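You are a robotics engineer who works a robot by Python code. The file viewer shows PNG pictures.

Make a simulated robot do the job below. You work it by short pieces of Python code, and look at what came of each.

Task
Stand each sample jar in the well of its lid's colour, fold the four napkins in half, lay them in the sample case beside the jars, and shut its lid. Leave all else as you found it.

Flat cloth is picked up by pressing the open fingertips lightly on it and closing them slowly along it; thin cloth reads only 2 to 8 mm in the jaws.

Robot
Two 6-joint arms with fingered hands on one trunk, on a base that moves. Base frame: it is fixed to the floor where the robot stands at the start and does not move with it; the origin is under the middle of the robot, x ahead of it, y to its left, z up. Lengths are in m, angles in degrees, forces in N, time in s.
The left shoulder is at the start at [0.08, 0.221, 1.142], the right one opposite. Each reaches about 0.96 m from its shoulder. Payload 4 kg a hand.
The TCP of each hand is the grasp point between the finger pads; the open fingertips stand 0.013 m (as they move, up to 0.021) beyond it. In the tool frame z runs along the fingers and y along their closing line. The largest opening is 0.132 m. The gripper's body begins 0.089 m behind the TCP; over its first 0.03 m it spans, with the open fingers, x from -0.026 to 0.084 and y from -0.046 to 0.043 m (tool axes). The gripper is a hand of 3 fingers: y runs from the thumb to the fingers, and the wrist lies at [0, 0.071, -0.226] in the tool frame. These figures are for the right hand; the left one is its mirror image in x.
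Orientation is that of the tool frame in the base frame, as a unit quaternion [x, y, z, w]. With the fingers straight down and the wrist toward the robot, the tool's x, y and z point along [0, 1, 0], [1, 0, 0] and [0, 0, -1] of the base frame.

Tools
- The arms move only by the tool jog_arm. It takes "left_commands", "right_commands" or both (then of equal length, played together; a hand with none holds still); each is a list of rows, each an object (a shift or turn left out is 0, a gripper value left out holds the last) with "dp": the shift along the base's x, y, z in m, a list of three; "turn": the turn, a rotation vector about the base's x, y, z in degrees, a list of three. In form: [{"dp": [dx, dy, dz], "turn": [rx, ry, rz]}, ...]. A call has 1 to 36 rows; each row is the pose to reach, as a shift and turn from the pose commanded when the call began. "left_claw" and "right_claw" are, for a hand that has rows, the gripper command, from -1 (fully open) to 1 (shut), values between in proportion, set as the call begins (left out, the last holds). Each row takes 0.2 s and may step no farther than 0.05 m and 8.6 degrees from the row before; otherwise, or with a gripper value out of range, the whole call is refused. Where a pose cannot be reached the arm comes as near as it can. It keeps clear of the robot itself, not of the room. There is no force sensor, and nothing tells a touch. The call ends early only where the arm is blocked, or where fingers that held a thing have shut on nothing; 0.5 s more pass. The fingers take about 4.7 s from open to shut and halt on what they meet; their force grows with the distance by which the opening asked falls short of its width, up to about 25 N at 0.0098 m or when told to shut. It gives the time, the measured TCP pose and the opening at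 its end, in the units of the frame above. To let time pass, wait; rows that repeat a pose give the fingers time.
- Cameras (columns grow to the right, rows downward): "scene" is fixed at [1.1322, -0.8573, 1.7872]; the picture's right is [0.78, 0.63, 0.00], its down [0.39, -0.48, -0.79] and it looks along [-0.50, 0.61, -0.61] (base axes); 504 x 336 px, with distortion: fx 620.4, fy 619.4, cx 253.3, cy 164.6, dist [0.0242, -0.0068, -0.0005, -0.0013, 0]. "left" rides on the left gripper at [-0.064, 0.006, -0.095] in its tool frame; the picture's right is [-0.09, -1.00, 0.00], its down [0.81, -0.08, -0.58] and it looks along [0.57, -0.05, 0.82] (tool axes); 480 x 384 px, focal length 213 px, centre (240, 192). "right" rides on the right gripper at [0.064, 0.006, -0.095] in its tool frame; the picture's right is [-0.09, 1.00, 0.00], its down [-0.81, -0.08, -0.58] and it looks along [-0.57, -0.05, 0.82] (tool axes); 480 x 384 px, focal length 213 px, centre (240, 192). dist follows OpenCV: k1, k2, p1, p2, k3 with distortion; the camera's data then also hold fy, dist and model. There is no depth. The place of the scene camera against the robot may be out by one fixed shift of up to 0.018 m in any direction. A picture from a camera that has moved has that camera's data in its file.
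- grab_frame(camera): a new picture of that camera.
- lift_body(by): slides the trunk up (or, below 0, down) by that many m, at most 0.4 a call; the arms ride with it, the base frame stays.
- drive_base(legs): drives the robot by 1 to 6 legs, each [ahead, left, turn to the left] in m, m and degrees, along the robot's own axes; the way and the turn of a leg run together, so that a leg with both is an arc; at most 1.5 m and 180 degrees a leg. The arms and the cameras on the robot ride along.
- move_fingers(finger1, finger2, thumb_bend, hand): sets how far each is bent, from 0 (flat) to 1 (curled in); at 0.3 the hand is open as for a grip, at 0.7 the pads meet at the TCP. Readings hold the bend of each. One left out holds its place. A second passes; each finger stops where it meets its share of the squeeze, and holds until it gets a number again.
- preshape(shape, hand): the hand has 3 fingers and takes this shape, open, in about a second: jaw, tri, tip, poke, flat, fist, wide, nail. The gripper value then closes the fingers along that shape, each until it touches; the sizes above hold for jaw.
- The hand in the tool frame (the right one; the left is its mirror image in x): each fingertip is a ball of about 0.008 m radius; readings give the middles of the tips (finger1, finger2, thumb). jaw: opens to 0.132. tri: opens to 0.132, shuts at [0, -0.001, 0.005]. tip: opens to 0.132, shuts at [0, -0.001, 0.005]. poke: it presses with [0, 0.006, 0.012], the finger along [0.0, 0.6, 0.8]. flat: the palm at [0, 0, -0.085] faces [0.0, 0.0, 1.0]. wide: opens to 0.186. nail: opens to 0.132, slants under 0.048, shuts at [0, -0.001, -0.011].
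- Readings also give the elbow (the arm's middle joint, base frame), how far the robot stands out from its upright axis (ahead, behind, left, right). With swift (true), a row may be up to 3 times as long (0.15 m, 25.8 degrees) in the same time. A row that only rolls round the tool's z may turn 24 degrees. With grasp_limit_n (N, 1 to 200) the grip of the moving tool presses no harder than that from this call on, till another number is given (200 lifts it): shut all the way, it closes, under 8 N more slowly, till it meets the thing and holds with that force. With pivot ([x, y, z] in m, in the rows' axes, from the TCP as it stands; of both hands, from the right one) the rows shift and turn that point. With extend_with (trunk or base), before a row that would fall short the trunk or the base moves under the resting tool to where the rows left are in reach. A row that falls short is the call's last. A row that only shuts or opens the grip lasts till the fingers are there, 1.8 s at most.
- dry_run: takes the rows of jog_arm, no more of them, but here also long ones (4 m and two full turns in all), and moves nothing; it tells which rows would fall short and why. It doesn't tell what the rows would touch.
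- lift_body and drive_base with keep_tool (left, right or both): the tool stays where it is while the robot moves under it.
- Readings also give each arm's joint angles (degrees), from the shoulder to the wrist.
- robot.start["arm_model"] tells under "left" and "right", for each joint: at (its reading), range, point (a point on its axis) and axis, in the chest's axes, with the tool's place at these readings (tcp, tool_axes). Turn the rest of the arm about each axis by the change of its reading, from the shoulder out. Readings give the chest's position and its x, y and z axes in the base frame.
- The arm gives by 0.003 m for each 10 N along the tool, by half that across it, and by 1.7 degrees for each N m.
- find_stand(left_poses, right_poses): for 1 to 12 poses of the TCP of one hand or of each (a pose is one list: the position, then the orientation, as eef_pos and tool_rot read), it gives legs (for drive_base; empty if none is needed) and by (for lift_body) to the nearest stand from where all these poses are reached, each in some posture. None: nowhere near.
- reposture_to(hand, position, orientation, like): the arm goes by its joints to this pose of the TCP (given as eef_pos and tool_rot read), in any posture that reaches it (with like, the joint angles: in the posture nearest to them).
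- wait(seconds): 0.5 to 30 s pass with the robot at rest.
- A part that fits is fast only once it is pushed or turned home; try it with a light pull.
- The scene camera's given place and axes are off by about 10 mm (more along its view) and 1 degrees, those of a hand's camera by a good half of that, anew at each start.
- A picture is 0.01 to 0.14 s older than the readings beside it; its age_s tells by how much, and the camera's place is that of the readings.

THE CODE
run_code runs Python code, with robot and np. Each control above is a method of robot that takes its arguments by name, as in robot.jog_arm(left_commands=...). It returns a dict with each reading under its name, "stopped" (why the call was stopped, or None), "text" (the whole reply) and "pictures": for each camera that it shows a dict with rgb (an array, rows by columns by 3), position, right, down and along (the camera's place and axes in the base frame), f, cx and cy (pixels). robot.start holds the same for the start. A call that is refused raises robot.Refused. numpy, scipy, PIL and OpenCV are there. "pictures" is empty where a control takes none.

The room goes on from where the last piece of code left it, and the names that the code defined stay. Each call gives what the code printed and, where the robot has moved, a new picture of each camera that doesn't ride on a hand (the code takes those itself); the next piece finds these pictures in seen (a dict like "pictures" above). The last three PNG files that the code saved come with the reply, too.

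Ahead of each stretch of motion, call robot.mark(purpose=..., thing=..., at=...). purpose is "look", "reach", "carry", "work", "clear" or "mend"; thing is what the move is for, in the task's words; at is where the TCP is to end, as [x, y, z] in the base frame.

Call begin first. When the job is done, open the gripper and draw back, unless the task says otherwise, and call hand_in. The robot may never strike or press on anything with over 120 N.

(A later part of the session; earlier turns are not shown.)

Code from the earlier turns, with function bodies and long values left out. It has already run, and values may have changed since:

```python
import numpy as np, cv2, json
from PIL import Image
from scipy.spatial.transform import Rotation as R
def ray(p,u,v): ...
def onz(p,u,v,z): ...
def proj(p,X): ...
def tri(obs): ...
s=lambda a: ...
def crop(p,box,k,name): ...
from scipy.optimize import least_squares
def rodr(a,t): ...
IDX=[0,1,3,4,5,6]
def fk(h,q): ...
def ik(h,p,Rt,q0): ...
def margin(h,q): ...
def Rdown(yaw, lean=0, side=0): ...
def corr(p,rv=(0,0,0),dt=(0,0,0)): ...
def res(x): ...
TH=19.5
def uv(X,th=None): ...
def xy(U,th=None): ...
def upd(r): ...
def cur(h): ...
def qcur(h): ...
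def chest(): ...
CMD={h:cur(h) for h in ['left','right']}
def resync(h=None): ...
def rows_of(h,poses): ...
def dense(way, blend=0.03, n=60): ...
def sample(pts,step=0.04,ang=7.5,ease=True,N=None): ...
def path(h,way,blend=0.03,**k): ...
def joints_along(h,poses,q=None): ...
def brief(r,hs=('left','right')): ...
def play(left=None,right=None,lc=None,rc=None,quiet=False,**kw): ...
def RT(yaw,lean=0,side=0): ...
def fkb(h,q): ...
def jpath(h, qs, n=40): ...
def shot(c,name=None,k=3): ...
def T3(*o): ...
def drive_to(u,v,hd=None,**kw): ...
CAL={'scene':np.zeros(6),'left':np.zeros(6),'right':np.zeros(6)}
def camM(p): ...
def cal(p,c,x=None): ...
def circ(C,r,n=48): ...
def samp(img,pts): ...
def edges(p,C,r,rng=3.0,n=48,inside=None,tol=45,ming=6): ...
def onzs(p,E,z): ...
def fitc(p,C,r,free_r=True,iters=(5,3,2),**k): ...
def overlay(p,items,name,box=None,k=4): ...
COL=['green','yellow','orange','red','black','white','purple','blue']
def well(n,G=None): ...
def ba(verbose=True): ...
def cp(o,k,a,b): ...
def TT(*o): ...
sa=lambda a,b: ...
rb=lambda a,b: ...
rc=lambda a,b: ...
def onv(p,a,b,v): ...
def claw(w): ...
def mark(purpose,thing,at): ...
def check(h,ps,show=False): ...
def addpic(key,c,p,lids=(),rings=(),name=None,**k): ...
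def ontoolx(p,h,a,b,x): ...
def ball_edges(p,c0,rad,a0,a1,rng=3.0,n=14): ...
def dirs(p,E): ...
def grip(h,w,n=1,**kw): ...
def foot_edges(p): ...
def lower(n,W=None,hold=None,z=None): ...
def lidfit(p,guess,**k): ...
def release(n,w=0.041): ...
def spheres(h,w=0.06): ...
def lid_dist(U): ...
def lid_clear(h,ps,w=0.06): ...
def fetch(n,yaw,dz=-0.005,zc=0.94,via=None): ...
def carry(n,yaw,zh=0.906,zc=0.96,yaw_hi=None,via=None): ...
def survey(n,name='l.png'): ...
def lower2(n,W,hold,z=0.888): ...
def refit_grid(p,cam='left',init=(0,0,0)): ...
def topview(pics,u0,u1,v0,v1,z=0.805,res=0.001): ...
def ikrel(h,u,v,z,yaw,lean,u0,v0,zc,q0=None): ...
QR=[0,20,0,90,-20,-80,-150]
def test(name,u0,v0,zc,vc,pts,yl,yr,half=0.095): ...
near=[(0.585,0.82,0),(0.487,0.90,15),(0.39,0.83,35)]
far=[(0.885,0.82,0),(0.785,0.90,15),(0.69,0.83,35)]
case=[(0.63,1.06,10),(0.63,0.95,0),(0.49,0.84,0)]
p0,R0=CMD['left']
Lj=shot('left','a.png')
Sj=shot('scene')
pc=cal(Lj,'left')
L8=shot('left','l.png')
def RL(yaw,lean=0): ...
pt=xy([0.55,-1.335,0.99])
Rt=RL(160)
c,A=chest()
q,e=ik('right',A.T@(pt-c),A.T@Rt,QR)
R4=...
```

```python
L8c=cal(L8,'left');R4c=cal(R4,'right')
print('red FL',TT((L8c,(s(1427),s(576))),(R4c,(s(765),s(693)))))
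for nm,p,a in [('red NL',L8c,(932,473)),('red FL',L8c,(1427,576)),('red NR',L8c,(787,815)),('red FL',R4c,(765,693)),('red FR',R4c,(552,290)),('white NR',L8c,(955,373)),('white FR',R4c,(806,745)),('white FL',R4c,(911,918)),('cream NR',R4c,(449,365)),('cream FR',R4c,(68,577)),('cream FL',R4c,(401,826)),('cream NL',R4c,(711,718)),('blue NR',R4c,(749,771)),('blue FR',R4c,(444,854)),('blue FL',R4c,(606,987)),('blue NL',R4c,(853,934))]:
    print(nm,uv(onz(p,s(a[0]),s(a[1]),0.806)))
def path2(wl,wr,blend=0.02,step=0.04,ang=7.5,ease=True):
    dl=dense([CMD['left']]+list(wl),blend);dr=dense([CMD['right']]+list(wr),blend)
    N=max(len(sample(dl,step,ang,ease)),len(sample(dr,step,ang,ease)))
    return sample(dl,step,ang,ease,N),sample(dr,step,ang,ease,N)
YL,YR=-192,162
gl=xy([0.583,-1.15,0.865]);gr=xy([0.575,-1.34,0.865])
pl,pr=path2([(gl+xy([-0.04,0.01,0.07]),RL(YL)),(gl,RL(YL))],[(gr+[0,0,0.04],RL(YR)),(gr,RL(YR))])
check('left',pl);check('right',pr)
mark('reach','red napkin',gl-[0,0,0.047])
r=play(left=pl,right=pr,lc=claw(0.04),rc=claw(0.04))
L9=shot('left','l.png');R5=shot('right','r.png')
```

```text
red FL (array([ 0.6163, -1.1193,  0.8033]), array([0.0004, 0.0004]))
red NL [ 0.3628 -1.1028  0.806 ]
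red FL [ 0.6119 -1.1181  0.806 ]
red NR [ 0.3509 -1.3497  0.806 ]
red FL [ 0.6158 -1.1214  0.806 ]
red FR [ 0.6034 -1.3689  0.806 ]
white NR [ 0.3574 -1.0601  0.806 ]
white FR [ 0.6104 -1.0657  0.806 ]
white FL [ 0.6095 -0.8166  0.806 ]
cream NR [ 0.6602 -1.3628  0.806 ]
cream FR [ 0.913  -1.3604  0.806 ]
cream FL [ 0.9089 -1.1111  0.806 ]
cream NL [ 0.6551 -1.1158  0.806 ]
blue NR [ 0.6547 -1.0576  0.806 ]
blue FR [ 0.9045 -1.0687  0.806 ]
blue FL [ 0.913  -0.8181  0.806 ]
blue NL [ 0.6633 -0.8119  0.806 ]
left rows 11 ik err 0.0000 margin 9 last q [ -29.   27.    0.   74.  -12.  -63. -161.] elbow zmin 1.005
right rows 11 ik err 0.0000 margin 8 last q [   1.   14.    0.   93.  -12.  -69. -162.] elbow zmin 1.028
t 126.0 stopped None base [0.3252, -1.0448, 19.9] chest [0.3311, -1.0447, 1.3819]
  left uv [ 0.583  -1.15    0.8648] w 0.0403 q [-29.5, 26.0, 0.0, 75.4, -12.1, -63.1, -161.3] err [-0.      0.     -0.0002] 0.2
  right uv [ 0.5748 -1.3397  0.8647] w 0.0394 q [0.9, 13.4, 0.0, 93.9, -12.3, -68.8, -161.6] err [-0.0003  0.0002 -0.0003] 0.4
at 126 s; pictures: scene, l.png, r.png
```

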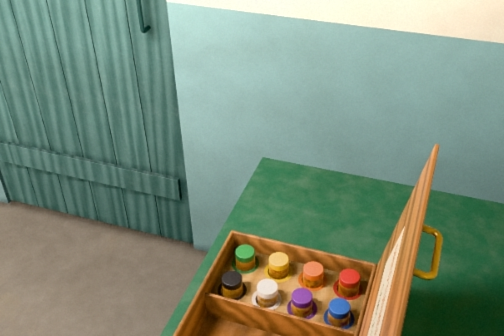

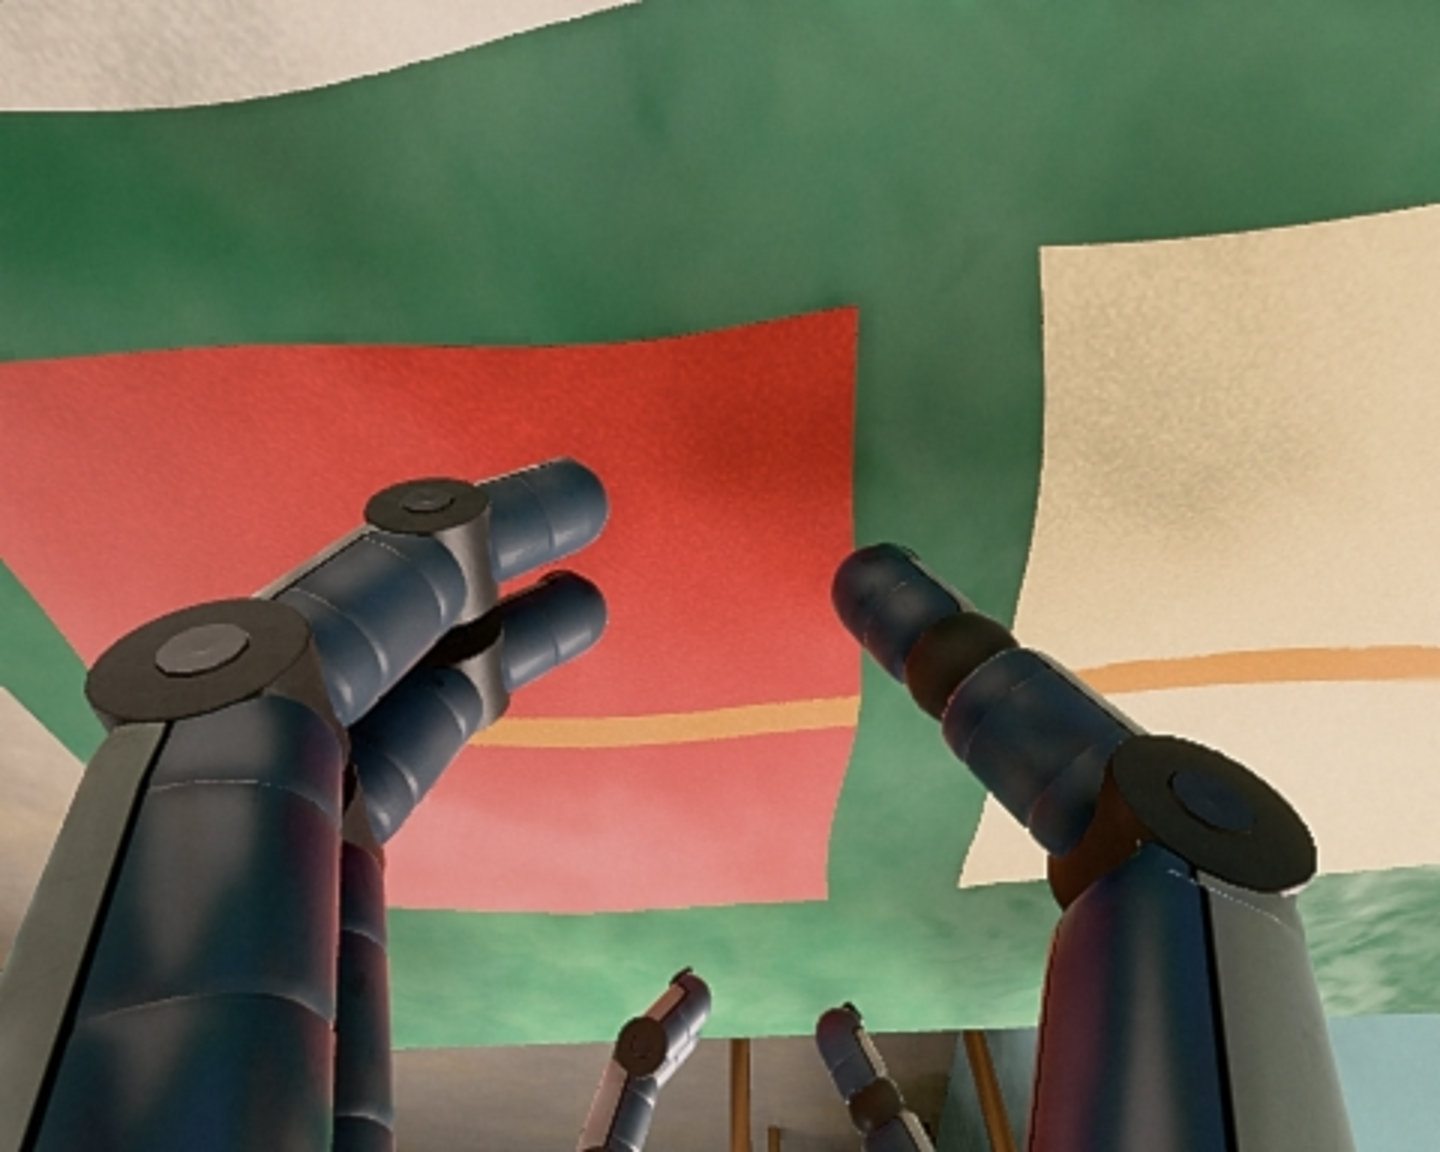

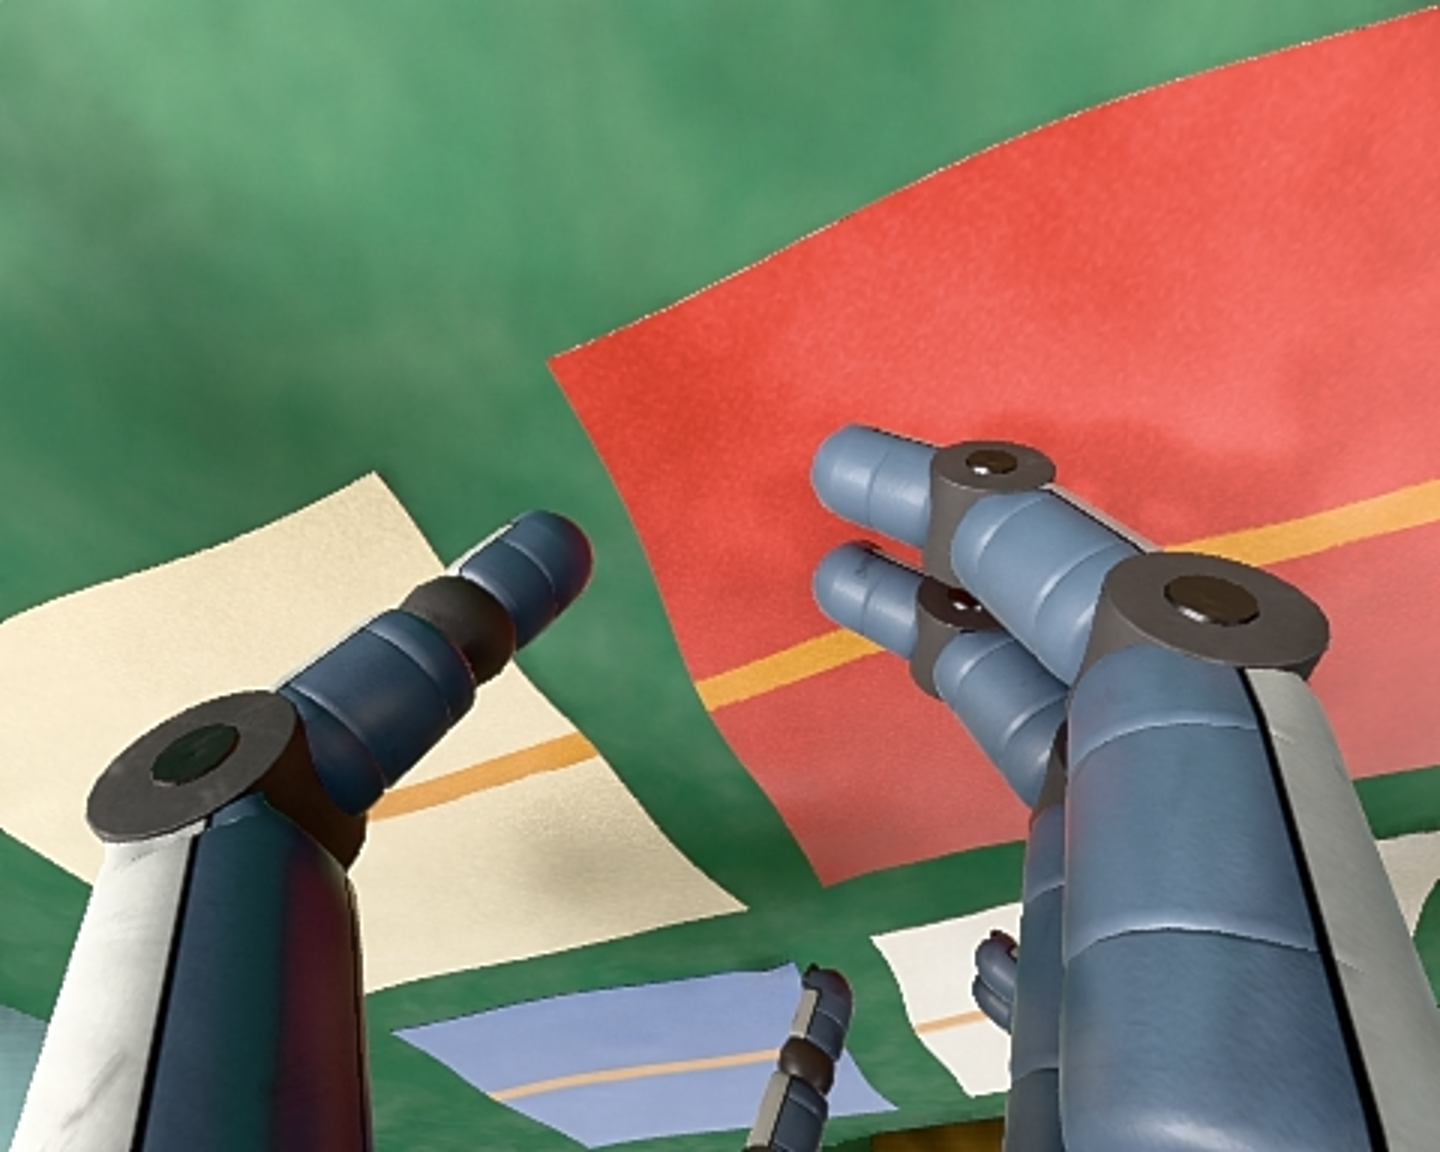

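```python
L9c=cal(L9,'left')
own=[((562,503),(858,468),-0.012),((568,612),(853,582),0.012),((878,588),(549,556),0.0),((428,503),(992,461),-0.022),((202,648),(1212,600),-0.024),((1210,800),(194,755),-0.012)]
PR,RR=cur('right');OWN=[]
for a,b,x_ in own:
    t=ontoolx(L9c,'left',s(a[0]),s(a[1]),x_);print(t);OWN.append((PR+RR@(t*[-1,1,1]),s(np.array(b,float))))
pics=dict(L8=('left',L8),L9=('left',L9),R4=('right',R4),R5=('right',R5))
CO=dict(rFL=dict(L8=(1427,576),L9=(858,306),R4=(765,693),R5=(823,887)),rFR=dict(L9=(827,899),R4=(552,290),R5=(547,359)),
 cNL=dict(L9=(1040,247),R4=(711,718),R5=(748,908)),cNR=dict(L9=(958,888),R4=(449,365),R5=(374,472)),wFR=dict(R4=(806,745),R5=(871,937)),bFR=dict(R4=(444,854),R5=(392,1031)),bNL=dict(R4=(853,934),R5=(898,1108)),
 s1=dict(L9=(860,696),R4=(668,540),R5=(711,712)),s2=dict(L9=(855,725),R4=(657,517),R5=(696,684)))
X0={k:onz(cal(pics[list(v)[0]][1],pics[list(v)[0]][0]),*s(np.array(list(v.values())[0],float)),0.805) for k,v in CO.items()}
cl0=CAL['left'].copy()
def res(x):
    C=dict(left=x[:6],right=x[6:12]);z=x[12];r=[]
    pc={k:cal(p,c,C[c]) for k,(c,p) in pics.items()}
    for i,(k,v) in enumerate(CO.items()):
        X=np.r_[x[13+2*i:15+2*i],z]
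        for kk,a in v.items(): r+=list((proj(pc[kk],X)[0]-s(np.array(a,float)))/0.6)
    for X,o in OWN: r+=list((proj(pc['R5'],X)[0]-o)/2.0)
    return np.r_[r,(x[:3]-cl0[:3])/0.002,(x[3:6]-cl0[3:])/0.001,x[6:9]/0.008,x[9:12]/0.005]
sol=least_squares(res,np.r_[cl0,CAL['right'],0.805,np.concatenate([X0[k][:2] for k in CO])],x_scale=0.003,loss='soft_l1')
x=sol.x;print('left',np.degrees(x[:3]),x[3:6],'right',np.degrees(x[6:9]),x[9:12],'z',x[12]);print(np.round(sol.fun,1))
for i,k in enumerate(CO):print(k,uv(np.r_[x[13+2*i:15+2*i],x[12]]))
CAL['left']=x[:6].copy();CAL['right']=x[6:12].copy();ZC=x[12]
Image.fromarray(topview([cal(L9,'left'),cal(R5,'right')],0.32,0.72,-1.42,-1.05,ZC,0.0005)).save('a.png')
```

```text
[-0.012   0.0283  0.0017]
[0.012  0.0285 0.0029]
[ 0.     -0.0282  0.0019]
[-0.022   0.0406 -0.0194]
[-0.024   0.0475 -0.0512]
[-0.012  -0.0506 -0.0503]
left [ 0.6835 -0.5393 -0.3473] [ 0.0006 -0.0017  0.0004] right [-0.1129  0.391   0.2743] [0.0028 0.0023 0.0019] z 0.8042957683536938
[ 0.5  0.7 -0.3 -0.4 -0.6 -0.2  0.  -1.4 -0.4  0.8  0.  -0.7 -0.2  0.8  0.3  0.4  0.5  0.6  0.5  1.   0.8 -1.3 -0.2 -0.   0.4 -0.7  0.1 -0.3 -0.1  0.3  0.3
 -0.1 -0.3  0.1  0.4 -0.4 -0.3  0.4 -0.5 -0.4  0.2 -0.  -0.8 -0.1 -0.  -0.   0.2  0.1 -0.1 -0.1  0.7  0.4  0.8  0.2 -0.8  0.2  0.1  0.5 -0.3 -0.5  0.   0.
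 -0.1  0.4  0.4 -0.1 -0.1 -0.4 -0.2  0.9  0.6  0.6  0.5  0.4]
rFL [ 0.6163 -1.1196  0.8043]
rFR [ 0.6034 -1.3685  0.8043]
cNL [ 0.6552 -1.1124  0.8043]
cNR [ 0.6609 -1.362   0.8043]
wFR [ 0.6101 -1.0634  0.8043]
bFR [ 0.9032 -1.068   0.8043]
bNL [ 0.6622 -0.8096  0.8043]
s1 [ 0.6173 -1.2424  0.8043]
s2 [ 0.616  -1.2566  0.8043]
at 126 s; pictures: a.png
```

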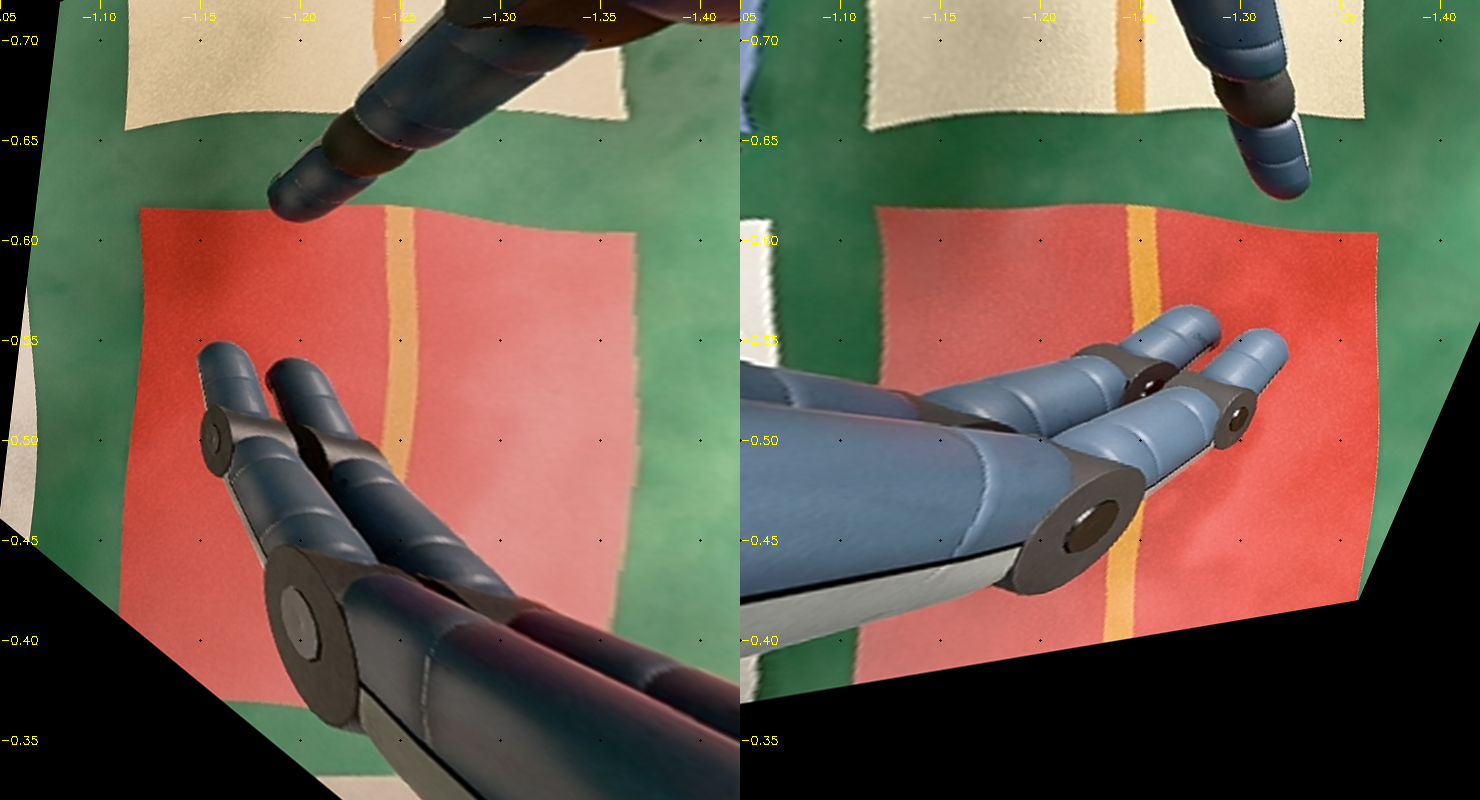

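```python
def both(pl,pr,**k): return play(left=pl,right=pr,**k)
def tipsz(r):
    for h in ('left','right'):
        P0,R0=cur(h);print('  ',h,'cmd z %.4f meas z %.4f'%(CMD[h][0][2],P0[2]),'w',r[h+'_grip_width'],'bend',r[h+'_bend'],'tips',r[h+'_fingertips'])
gl=xy([0.584,-1.15,0]);gr=xy([0.573,-1.339,0])
zs=[0.848,0.832,0.822,0.8175,0.8165]
r=both([(gl+[0,0,z],RL(YL)) for z in zs],[(gr+[0,0,z],RL(YR)) for z in zs]);tipsz(r)
def pair(name='a.png',box=(60,90,420,340),k=4):
    a=shot('left');b=shot('right')
    im=np.concatenate([cv2.resize(np.ascontiguousarray(p['rgb'][box[1]:box[3],box[0]:box[2]]),None,fx=k,fy=k,interpolation=cv2.INTER_CUBIC) for p in (a,b)],0)
    Image.fromarray(im).save(name);return a,b
La,Ra=pair(k=3)
```

```text
t 127.6 stopped None base [0.3252, -1.0448, 19.9] chest [0.331, -1.0447, 1.3819]
  left uv [ 0.5838 -1.1496  0.8158] w 0.0403 q [-29.4, 25.9, 0.0, 67.4, -13.1, -55.1, -159.3] err [-0.0003  0.0003 -0.0007] 0.0
  right uv [ 0.5729 -1.3386  0.8169] w 0.0394 q [0.7, 12.2, 0.0, 87.5, -13.1, -61.3, -159.6] err [-0.0002  0.0003  0.0004] 0.4
   left cmd z 0.8165 meas z 0.8158 w 0.0403 bend [0.58, 0.58, 0.58] tips [[-0.0121, 0.0279, 0.0046], [0.0119, 0.0284, 0.0051], [-0.0002, -0.0289, 0.0049]]
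   right cmd z 0.8165 meas z 0.8169 w 0.0394 bend [0.58, 0.58, 0.58] tips [[0.0122, 0.0283, 0.005], [-0.0121, 0.0286, 0.0049], [-0.0004, -0.0294, 0.0045]]
at 128 s; pictures: scene, a.png
```

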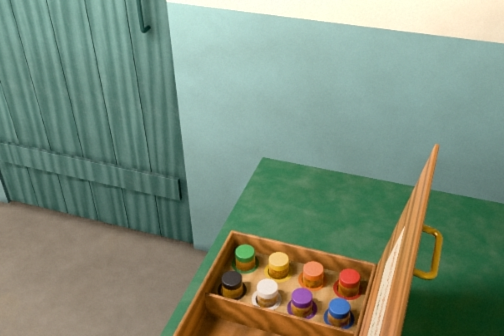

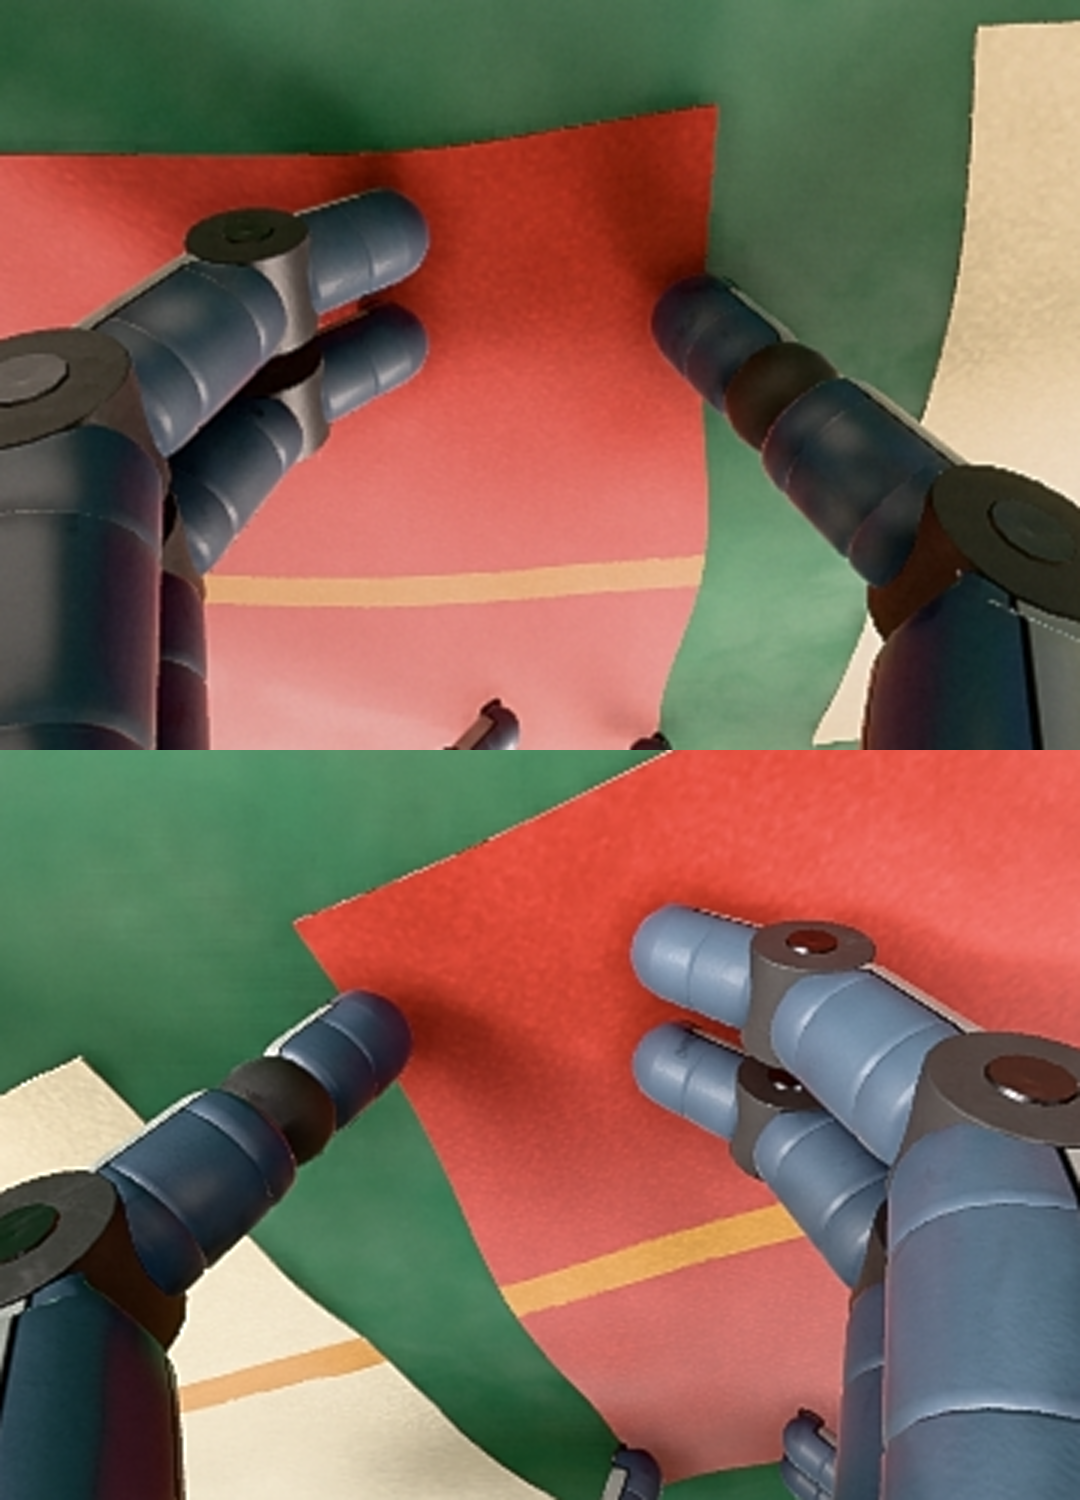

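```python
zs=[0.814]
r=both([(gl+[0,0,z],RL(YL)) for z in zs],[(gr+[0,0,z],RL(YR)) for z in zs]);tipsz(r)
La,Ra=pair(k=3,box=(60,90,420,384))
```

```text
t 128.0 stopped None base [0.3252, -1.0448, 19.9] chest [0.3306, -1.0448, 1.382]
  left uv [ 0.5834 -1.1498  0.8149] w 0.0406 q [-29.4, 25.9, 0.0, 67.2, -13.2, -54.9, -159.3] err [-0.0007 -0.      0.0009] 0.0
  right uv [ 0.5734 -1.3385  0.8154] w 0.0397 q [0.7, 12.3, 0.0, 87.1, -13.2, -61.0, -159.5] err [0.0002 0.0006 0.0014] 0.4
   left cmd z 0.8140 meas z 0.8149 w 0.0406 bend [0.58, 0.58, 0.58] tips [[-0.0121, 0.0279, 0.0046], [0.0119, 0.0284, 0.0051], [-0.0002, -0.0289, 0.0049]]
   right cmd z 0.8140 meas z 0.8154 w 0.0397 bend [0.58, 0.58, 0.58] tips [[0.0122, 0.0283, 0.005], [-0.0121, 0.0286, 0.0049], [-0.0004, -0.0294, 0.0045]]
at 128 s; pictures: scene, a.png
```

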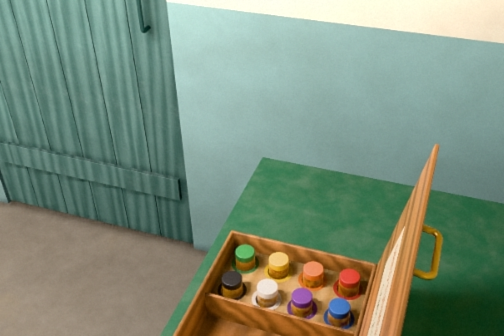

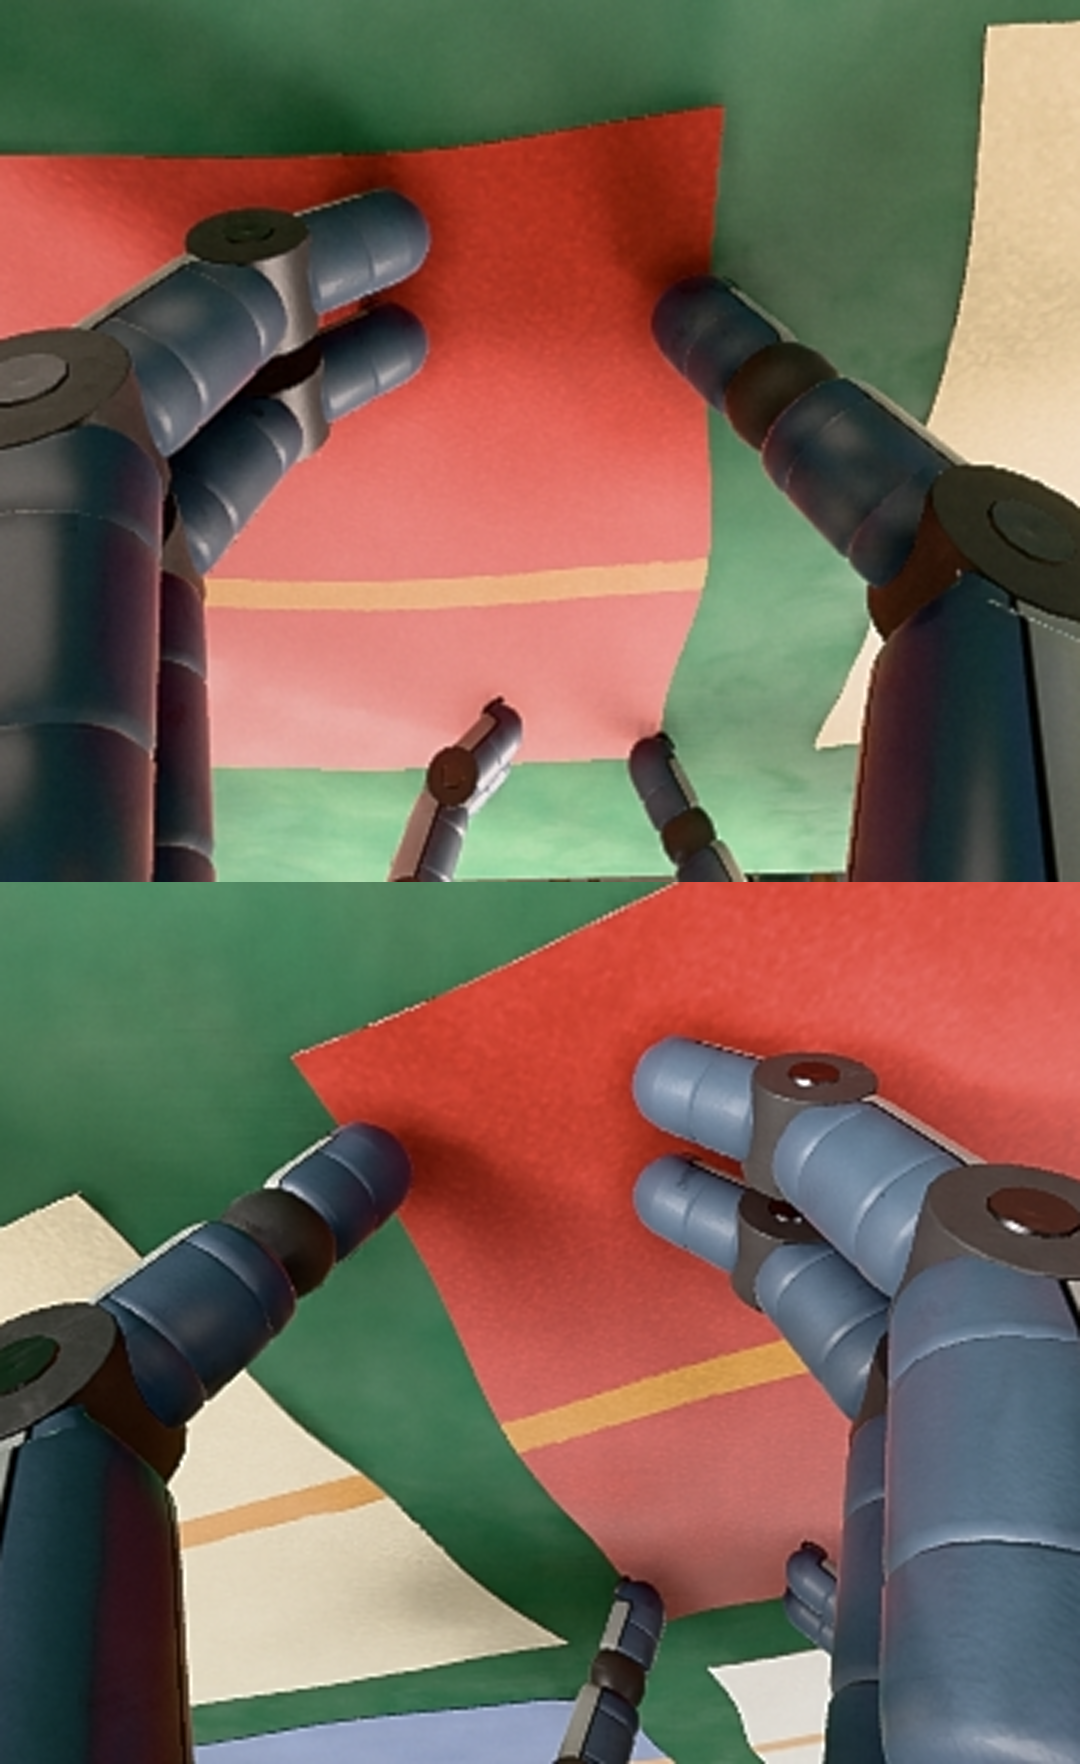

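```python
mark('work','red napkin',CMD['left'][0])
r=both([CMD['left']],[CMD['right']],lc=1,rc=1,grasp_limit_n=15);tipsz(r)
La,Ra=pair(k=3,box=(0,60,480,384))
```

```text
STOPPED time_s: 130.7
left_eef_pos: [0.9343, -0.8889, 0.8139]
left_tool_rot: [0.752, -0.659, 0.0, 0.0]
left_grip_width: 0.0012
left_shape: jaw
left_bend: [0.7, 0.73, 0.74]
left_fingertips: [[-0.0117, 0.0105, 0.0029], [0.0115, 0.0009, 0.0044], [-0.0005, -0.0016, 0.0006]]
left_joint angles: [-29.4, 26.1, 0.0, 66.8, -13.2, -54.7, -159.2]
left_elbow: [0.523, -0.842, 1.062]
right_eef_pos: [0.9873, -1.0704, 0.8152]
right_tool_rot: [0.715, -0.699, 0.001, -0.003]
right_grip_width: 0.0
right_shape: jaw
right_bend: [0.66, 0.69, 0.7]
right_fingertips: [[0.0121, 0.0153, 0.0041], [-0.0121, 0.0098, 0.0041], [0.0, 0.0004, 0.0034]]
right_joint angles: [0.7, 12.3, 0.0, 87.0, -13.2, -60.9, -159.5]
right_elbow: [0.588, -1.186, 1.024]
left joints allow a turn about the tool's z of: [10.0, -90.0]
right joints allow a turn about the tool's z of: [110.0, -10.0]
trunk travel left (down, up): [-0.635, 0.205]
robot x, y, heading: [0.3252, -1.0448, 19.9]
stands out: [0.68, 0.29, 0.32, 0.34]
chest position: [0.3305, -1.0448, 1.3819]
chest axes: [[0.9394, 0.3427, -0.0024], [-0.3427, 0.9395, 0.0006], [0.0024, 0.0002, 1.0]]
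stopped in row 1 (right hand): the held thing left the tool; the commanded pose is now the measured one
t 130.7 stopped stopped in row 1 (right hand): the held thing left the tool; the commanded pose is now the measured one base [0.3252, -1.0448, 19.9] chest [0.3305, -1.0448, 1.3819]
  left uv [ 0.584  -1.1498  0.8139] w 0.0012 q [-29.4, 26.1, 0.0, 66.8, -13.2, -54.7, -159.2] err [0. 0. 0.] 0.0
  right uv [ 0.5734 -1.3386  0.8152] w 0.0 q [0.7, 12.3, 0.0, 87.0, -13.2, -60.9, -159.5] err [0. 0. 0.] 0.0
   left cmd z 0.8139 meas z 0.8139 w 0.0012 bend [0.7, 0.73, 0.74] tips [[-0.0117, 0.0105, 0.0029], [0.0115, 0.0009, 0.0044], [-0.0005, -0.0016, 0.0006]]
   right cmd z 0.8152 meas z 0.8152 w 0.0 bend [0.66, 0.69, 0.7] tips [[0.0121, 0.0153, 0.0041], [-0.0121, 0.0098, 0.0041], [0.0, 0.0004, 0.0034]]
at 131 s; pictures: scene, a.png
```

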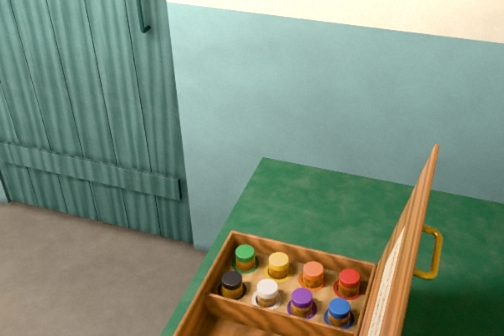

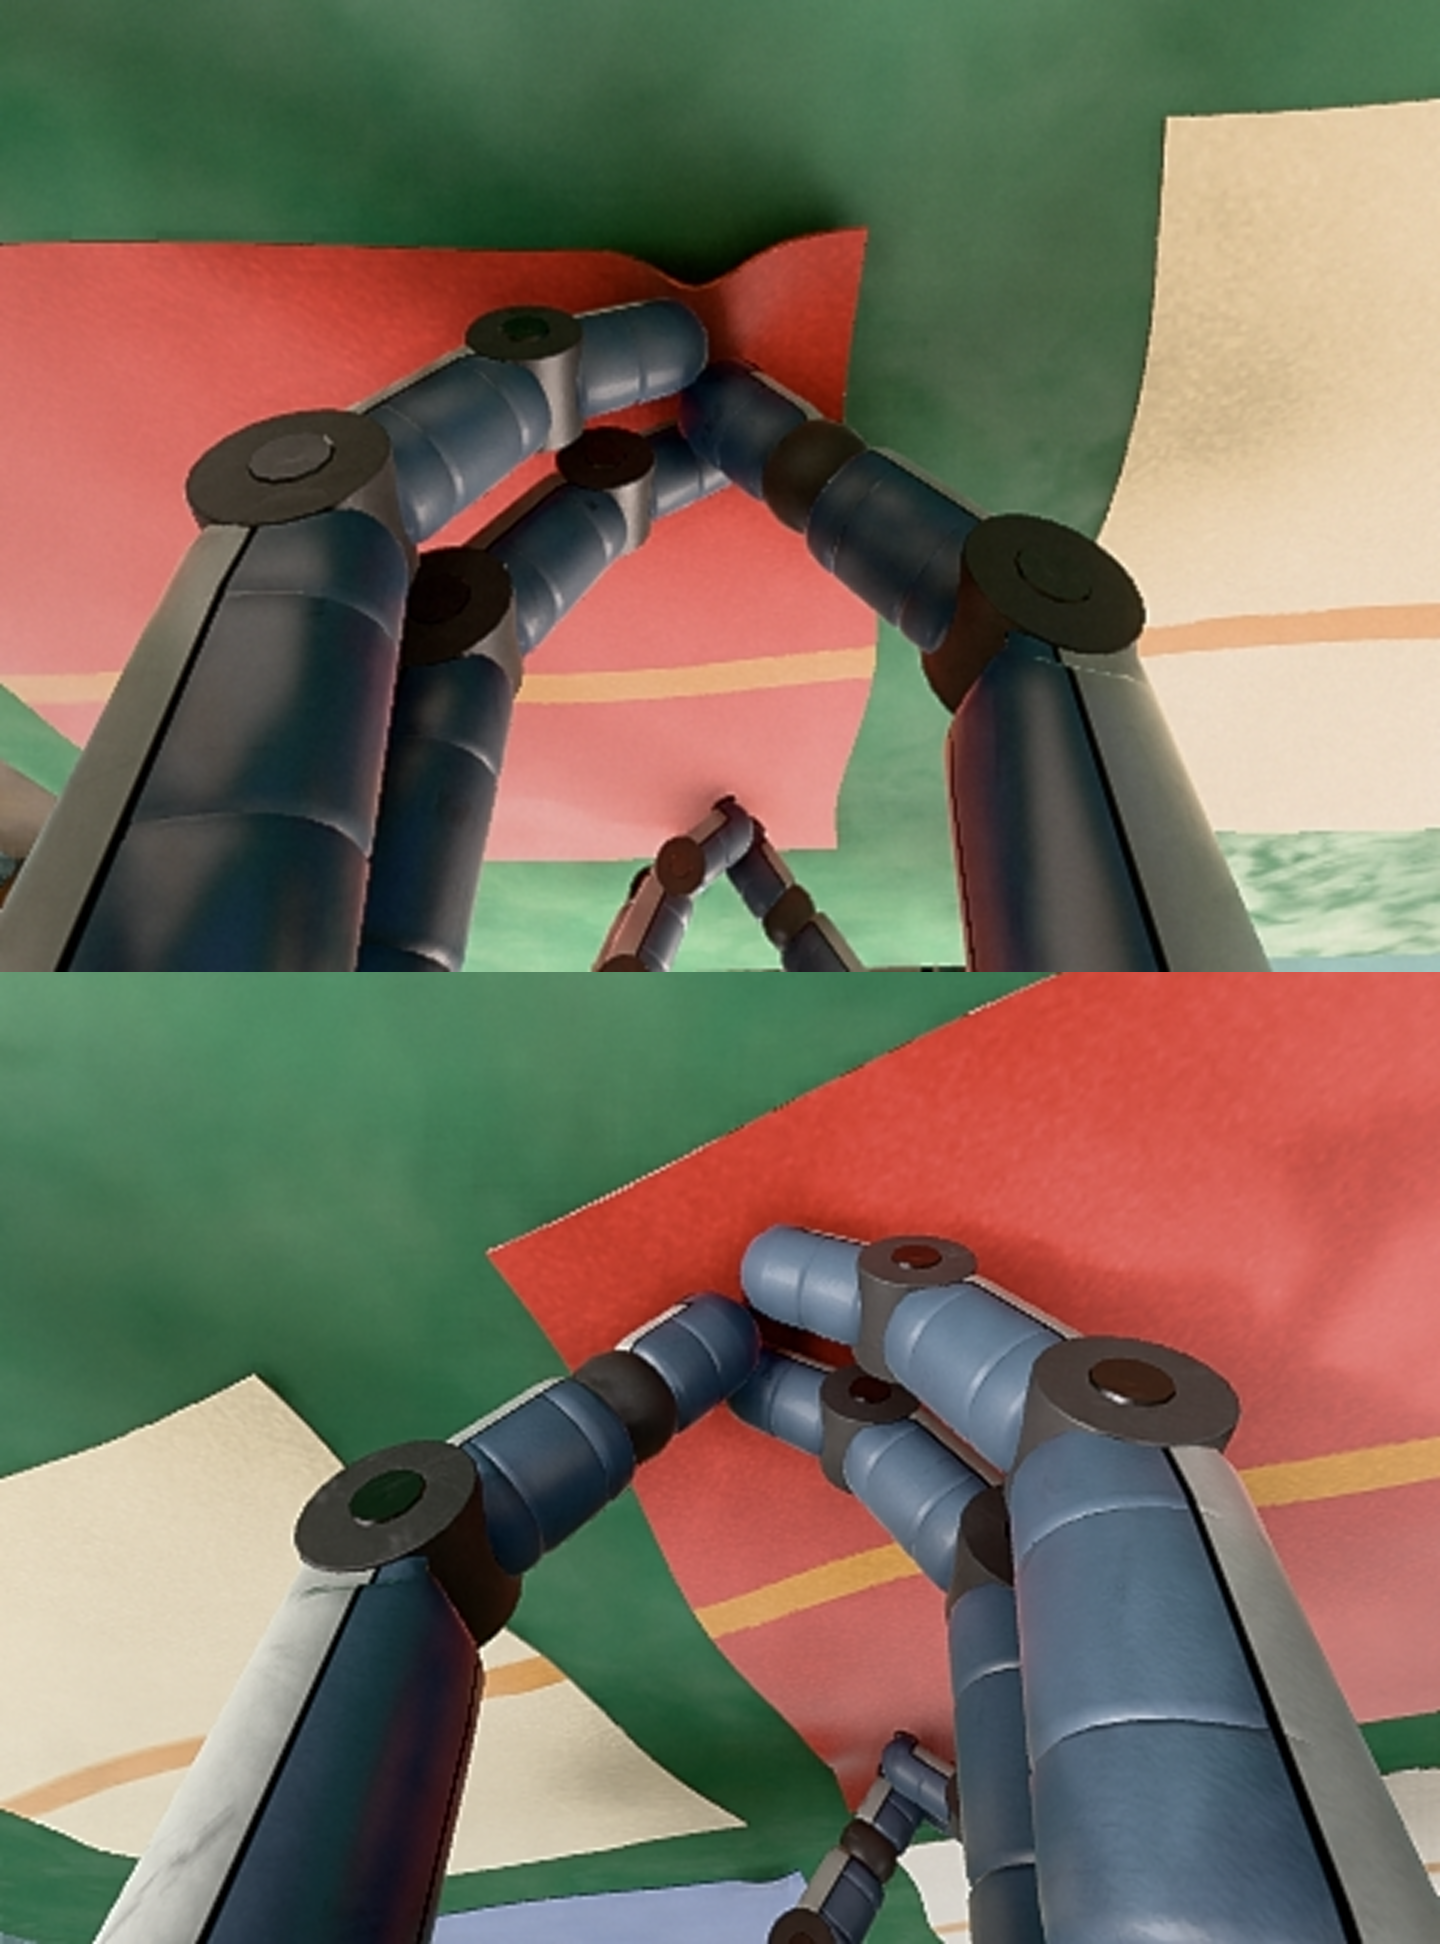

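```python
mark('mend','red napkin',CMD['right'][0]+[0,0,0.015])
pl=[(CMD['left'][0]+[0,0,d],RL(YL)) for d in (0.007,0.015)];pr=[(CMD['right'][0]+[0,0,d],RL(YR)) for d in (0.009,0.015)]
r=both(pl,pr,rc=claw(0.062));tipsz(r)
La,Ra=pair(k=3,box=(0,60,480,384))
```

```text
t 131.7 stopped None base [0.3252, -1.0448, 19.9] chest [0.3311, -1.0447, 1.3819]
  left uv [ 0.5844 -1.1496  0.8289] w 0.0 q [-29.4, 25.9, 0.0, 69.6, -12.8, -57.2, -160.0] err [0.0003 0.0003 0.    ] 0.0
  right uv [ 0.5739 -1.3388  0.8304] w 0.0614 q [0.7, 12.6, 0.0, 89.3, -12.9, -63.4, -160.1] err [0.0006 0.     0.0002] 0.5
   left cmd z 0.8289 meas z 0.8289 w 0.0 bend [0.68, 0.72, 0.71] tips [[-0.0115, 0.0128, 0.0027], [0.012, 0.0033, 0.0046], [-0.0008, -0.0003, 0.0015]]
   right cmd z 0.8302 meas z 0.8304 w 0.0614 bend [0.51, 0.51, 0.51] tips [[0.0123, 0.0392, 0.0056], [-0.0119, 0.0391, 0.0054], [-0.0004, -0.04, 0.0044]]
at 132 s; pictures: scene, a.png
```

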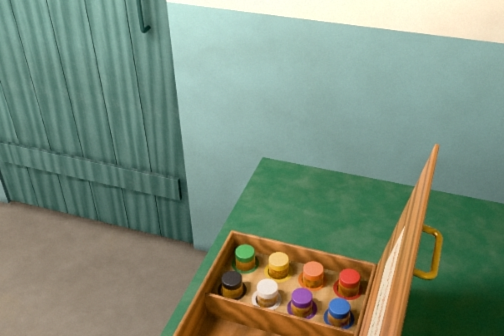

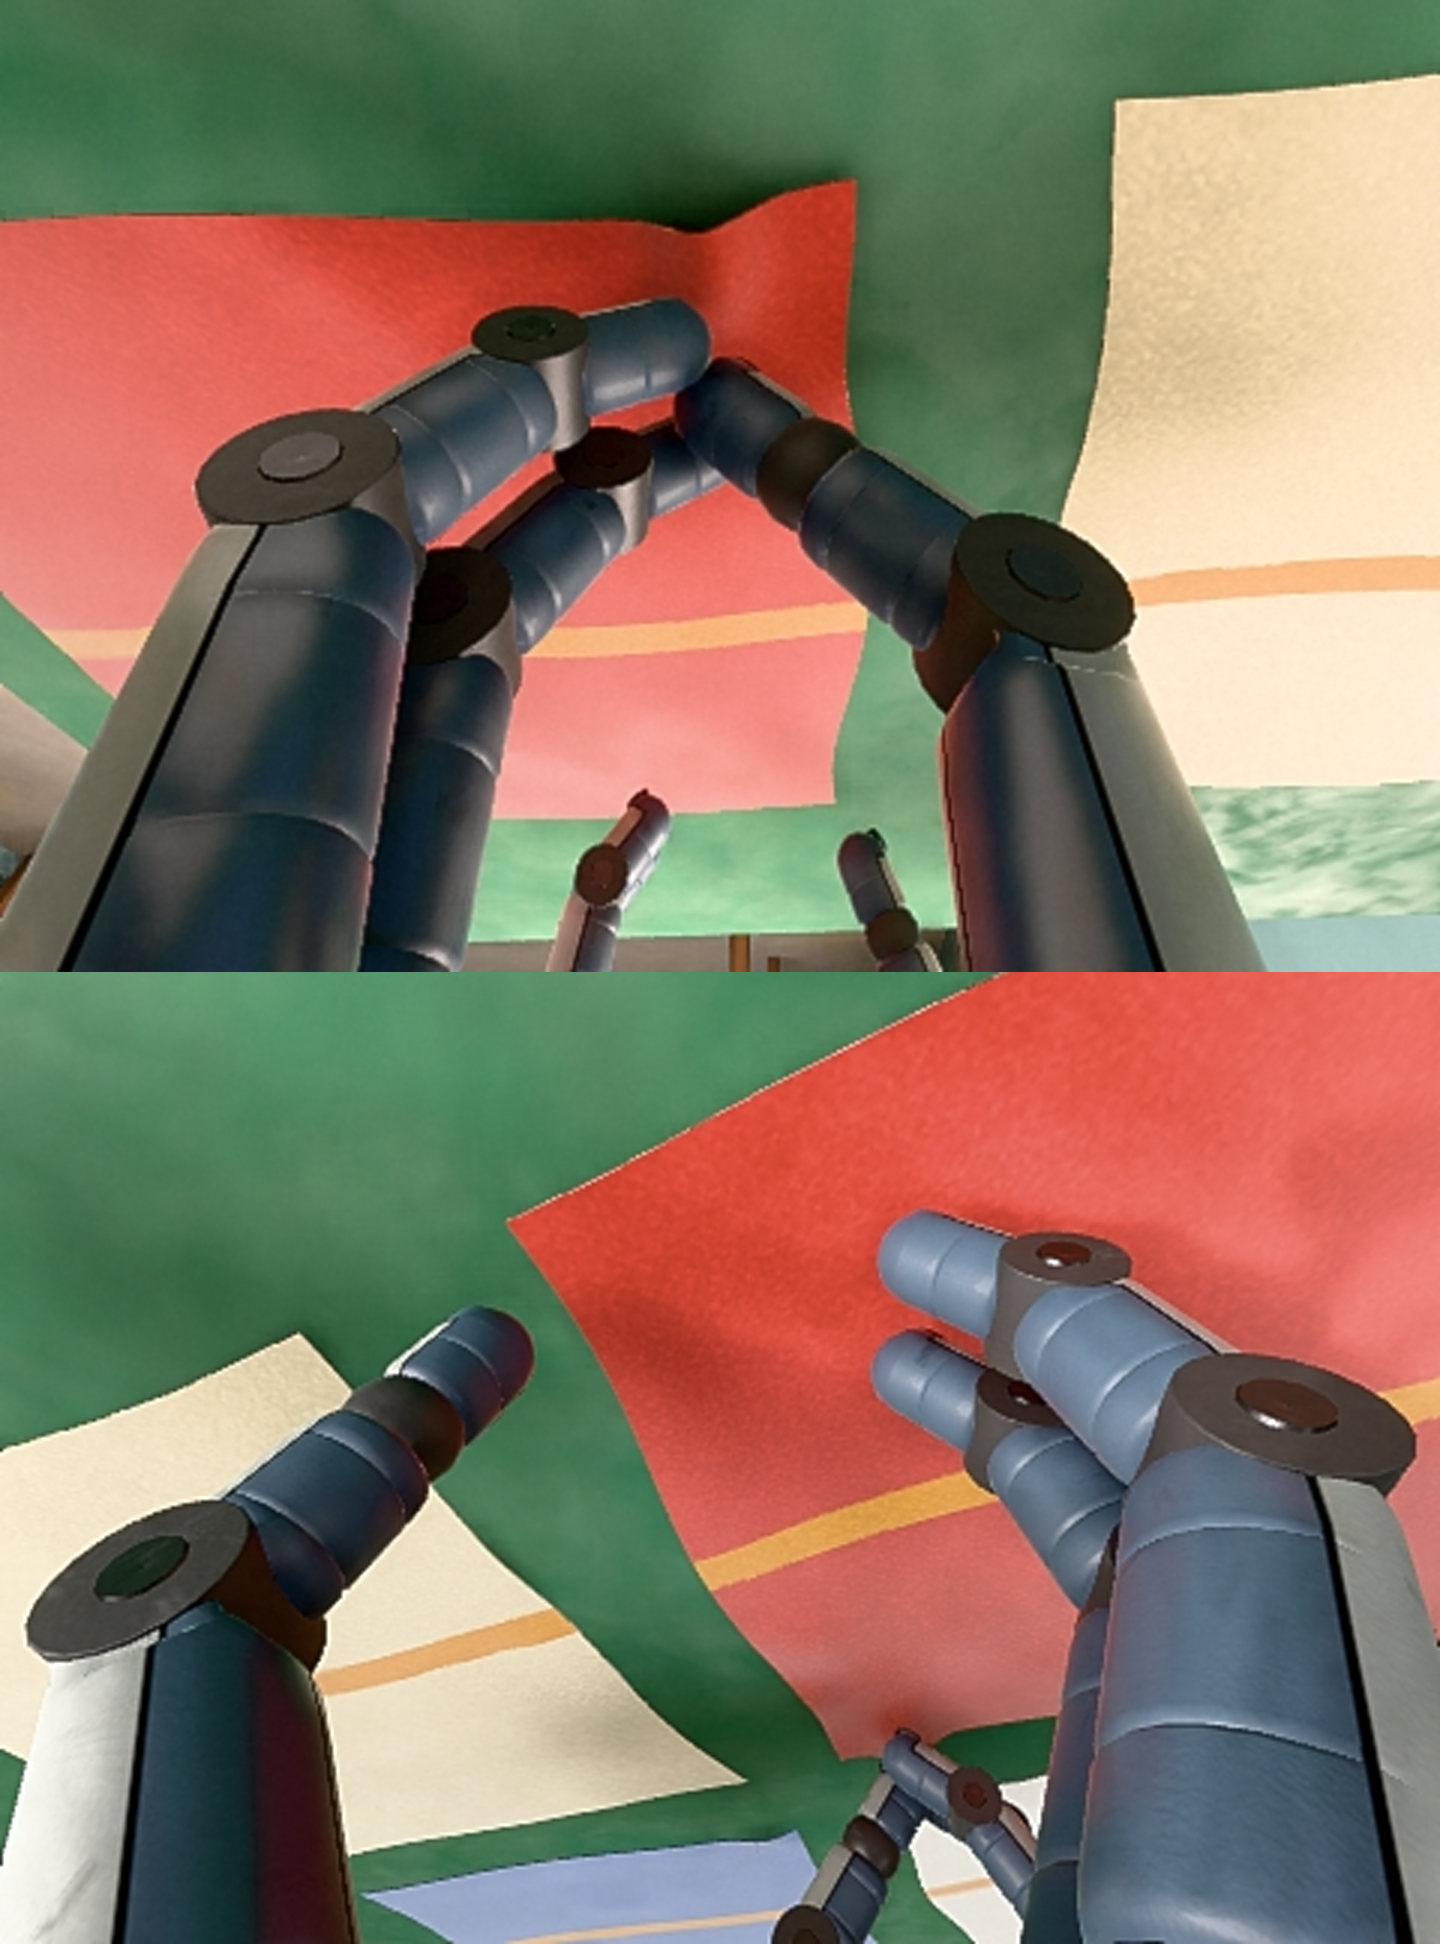

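```python
Image.fromarray(topview([cal(La,'left'),cal(Ra,'right')],0.32,0.72,-1.42,-1.05,ZC,0.0005)).save('a.png')
crop(Ra,(260,285,360,365),12,'b.png');crop(La,(180,100,310,230),9,'c.png')
```

```text
at 132 s; pictures: a.png, b.png, c.png
```

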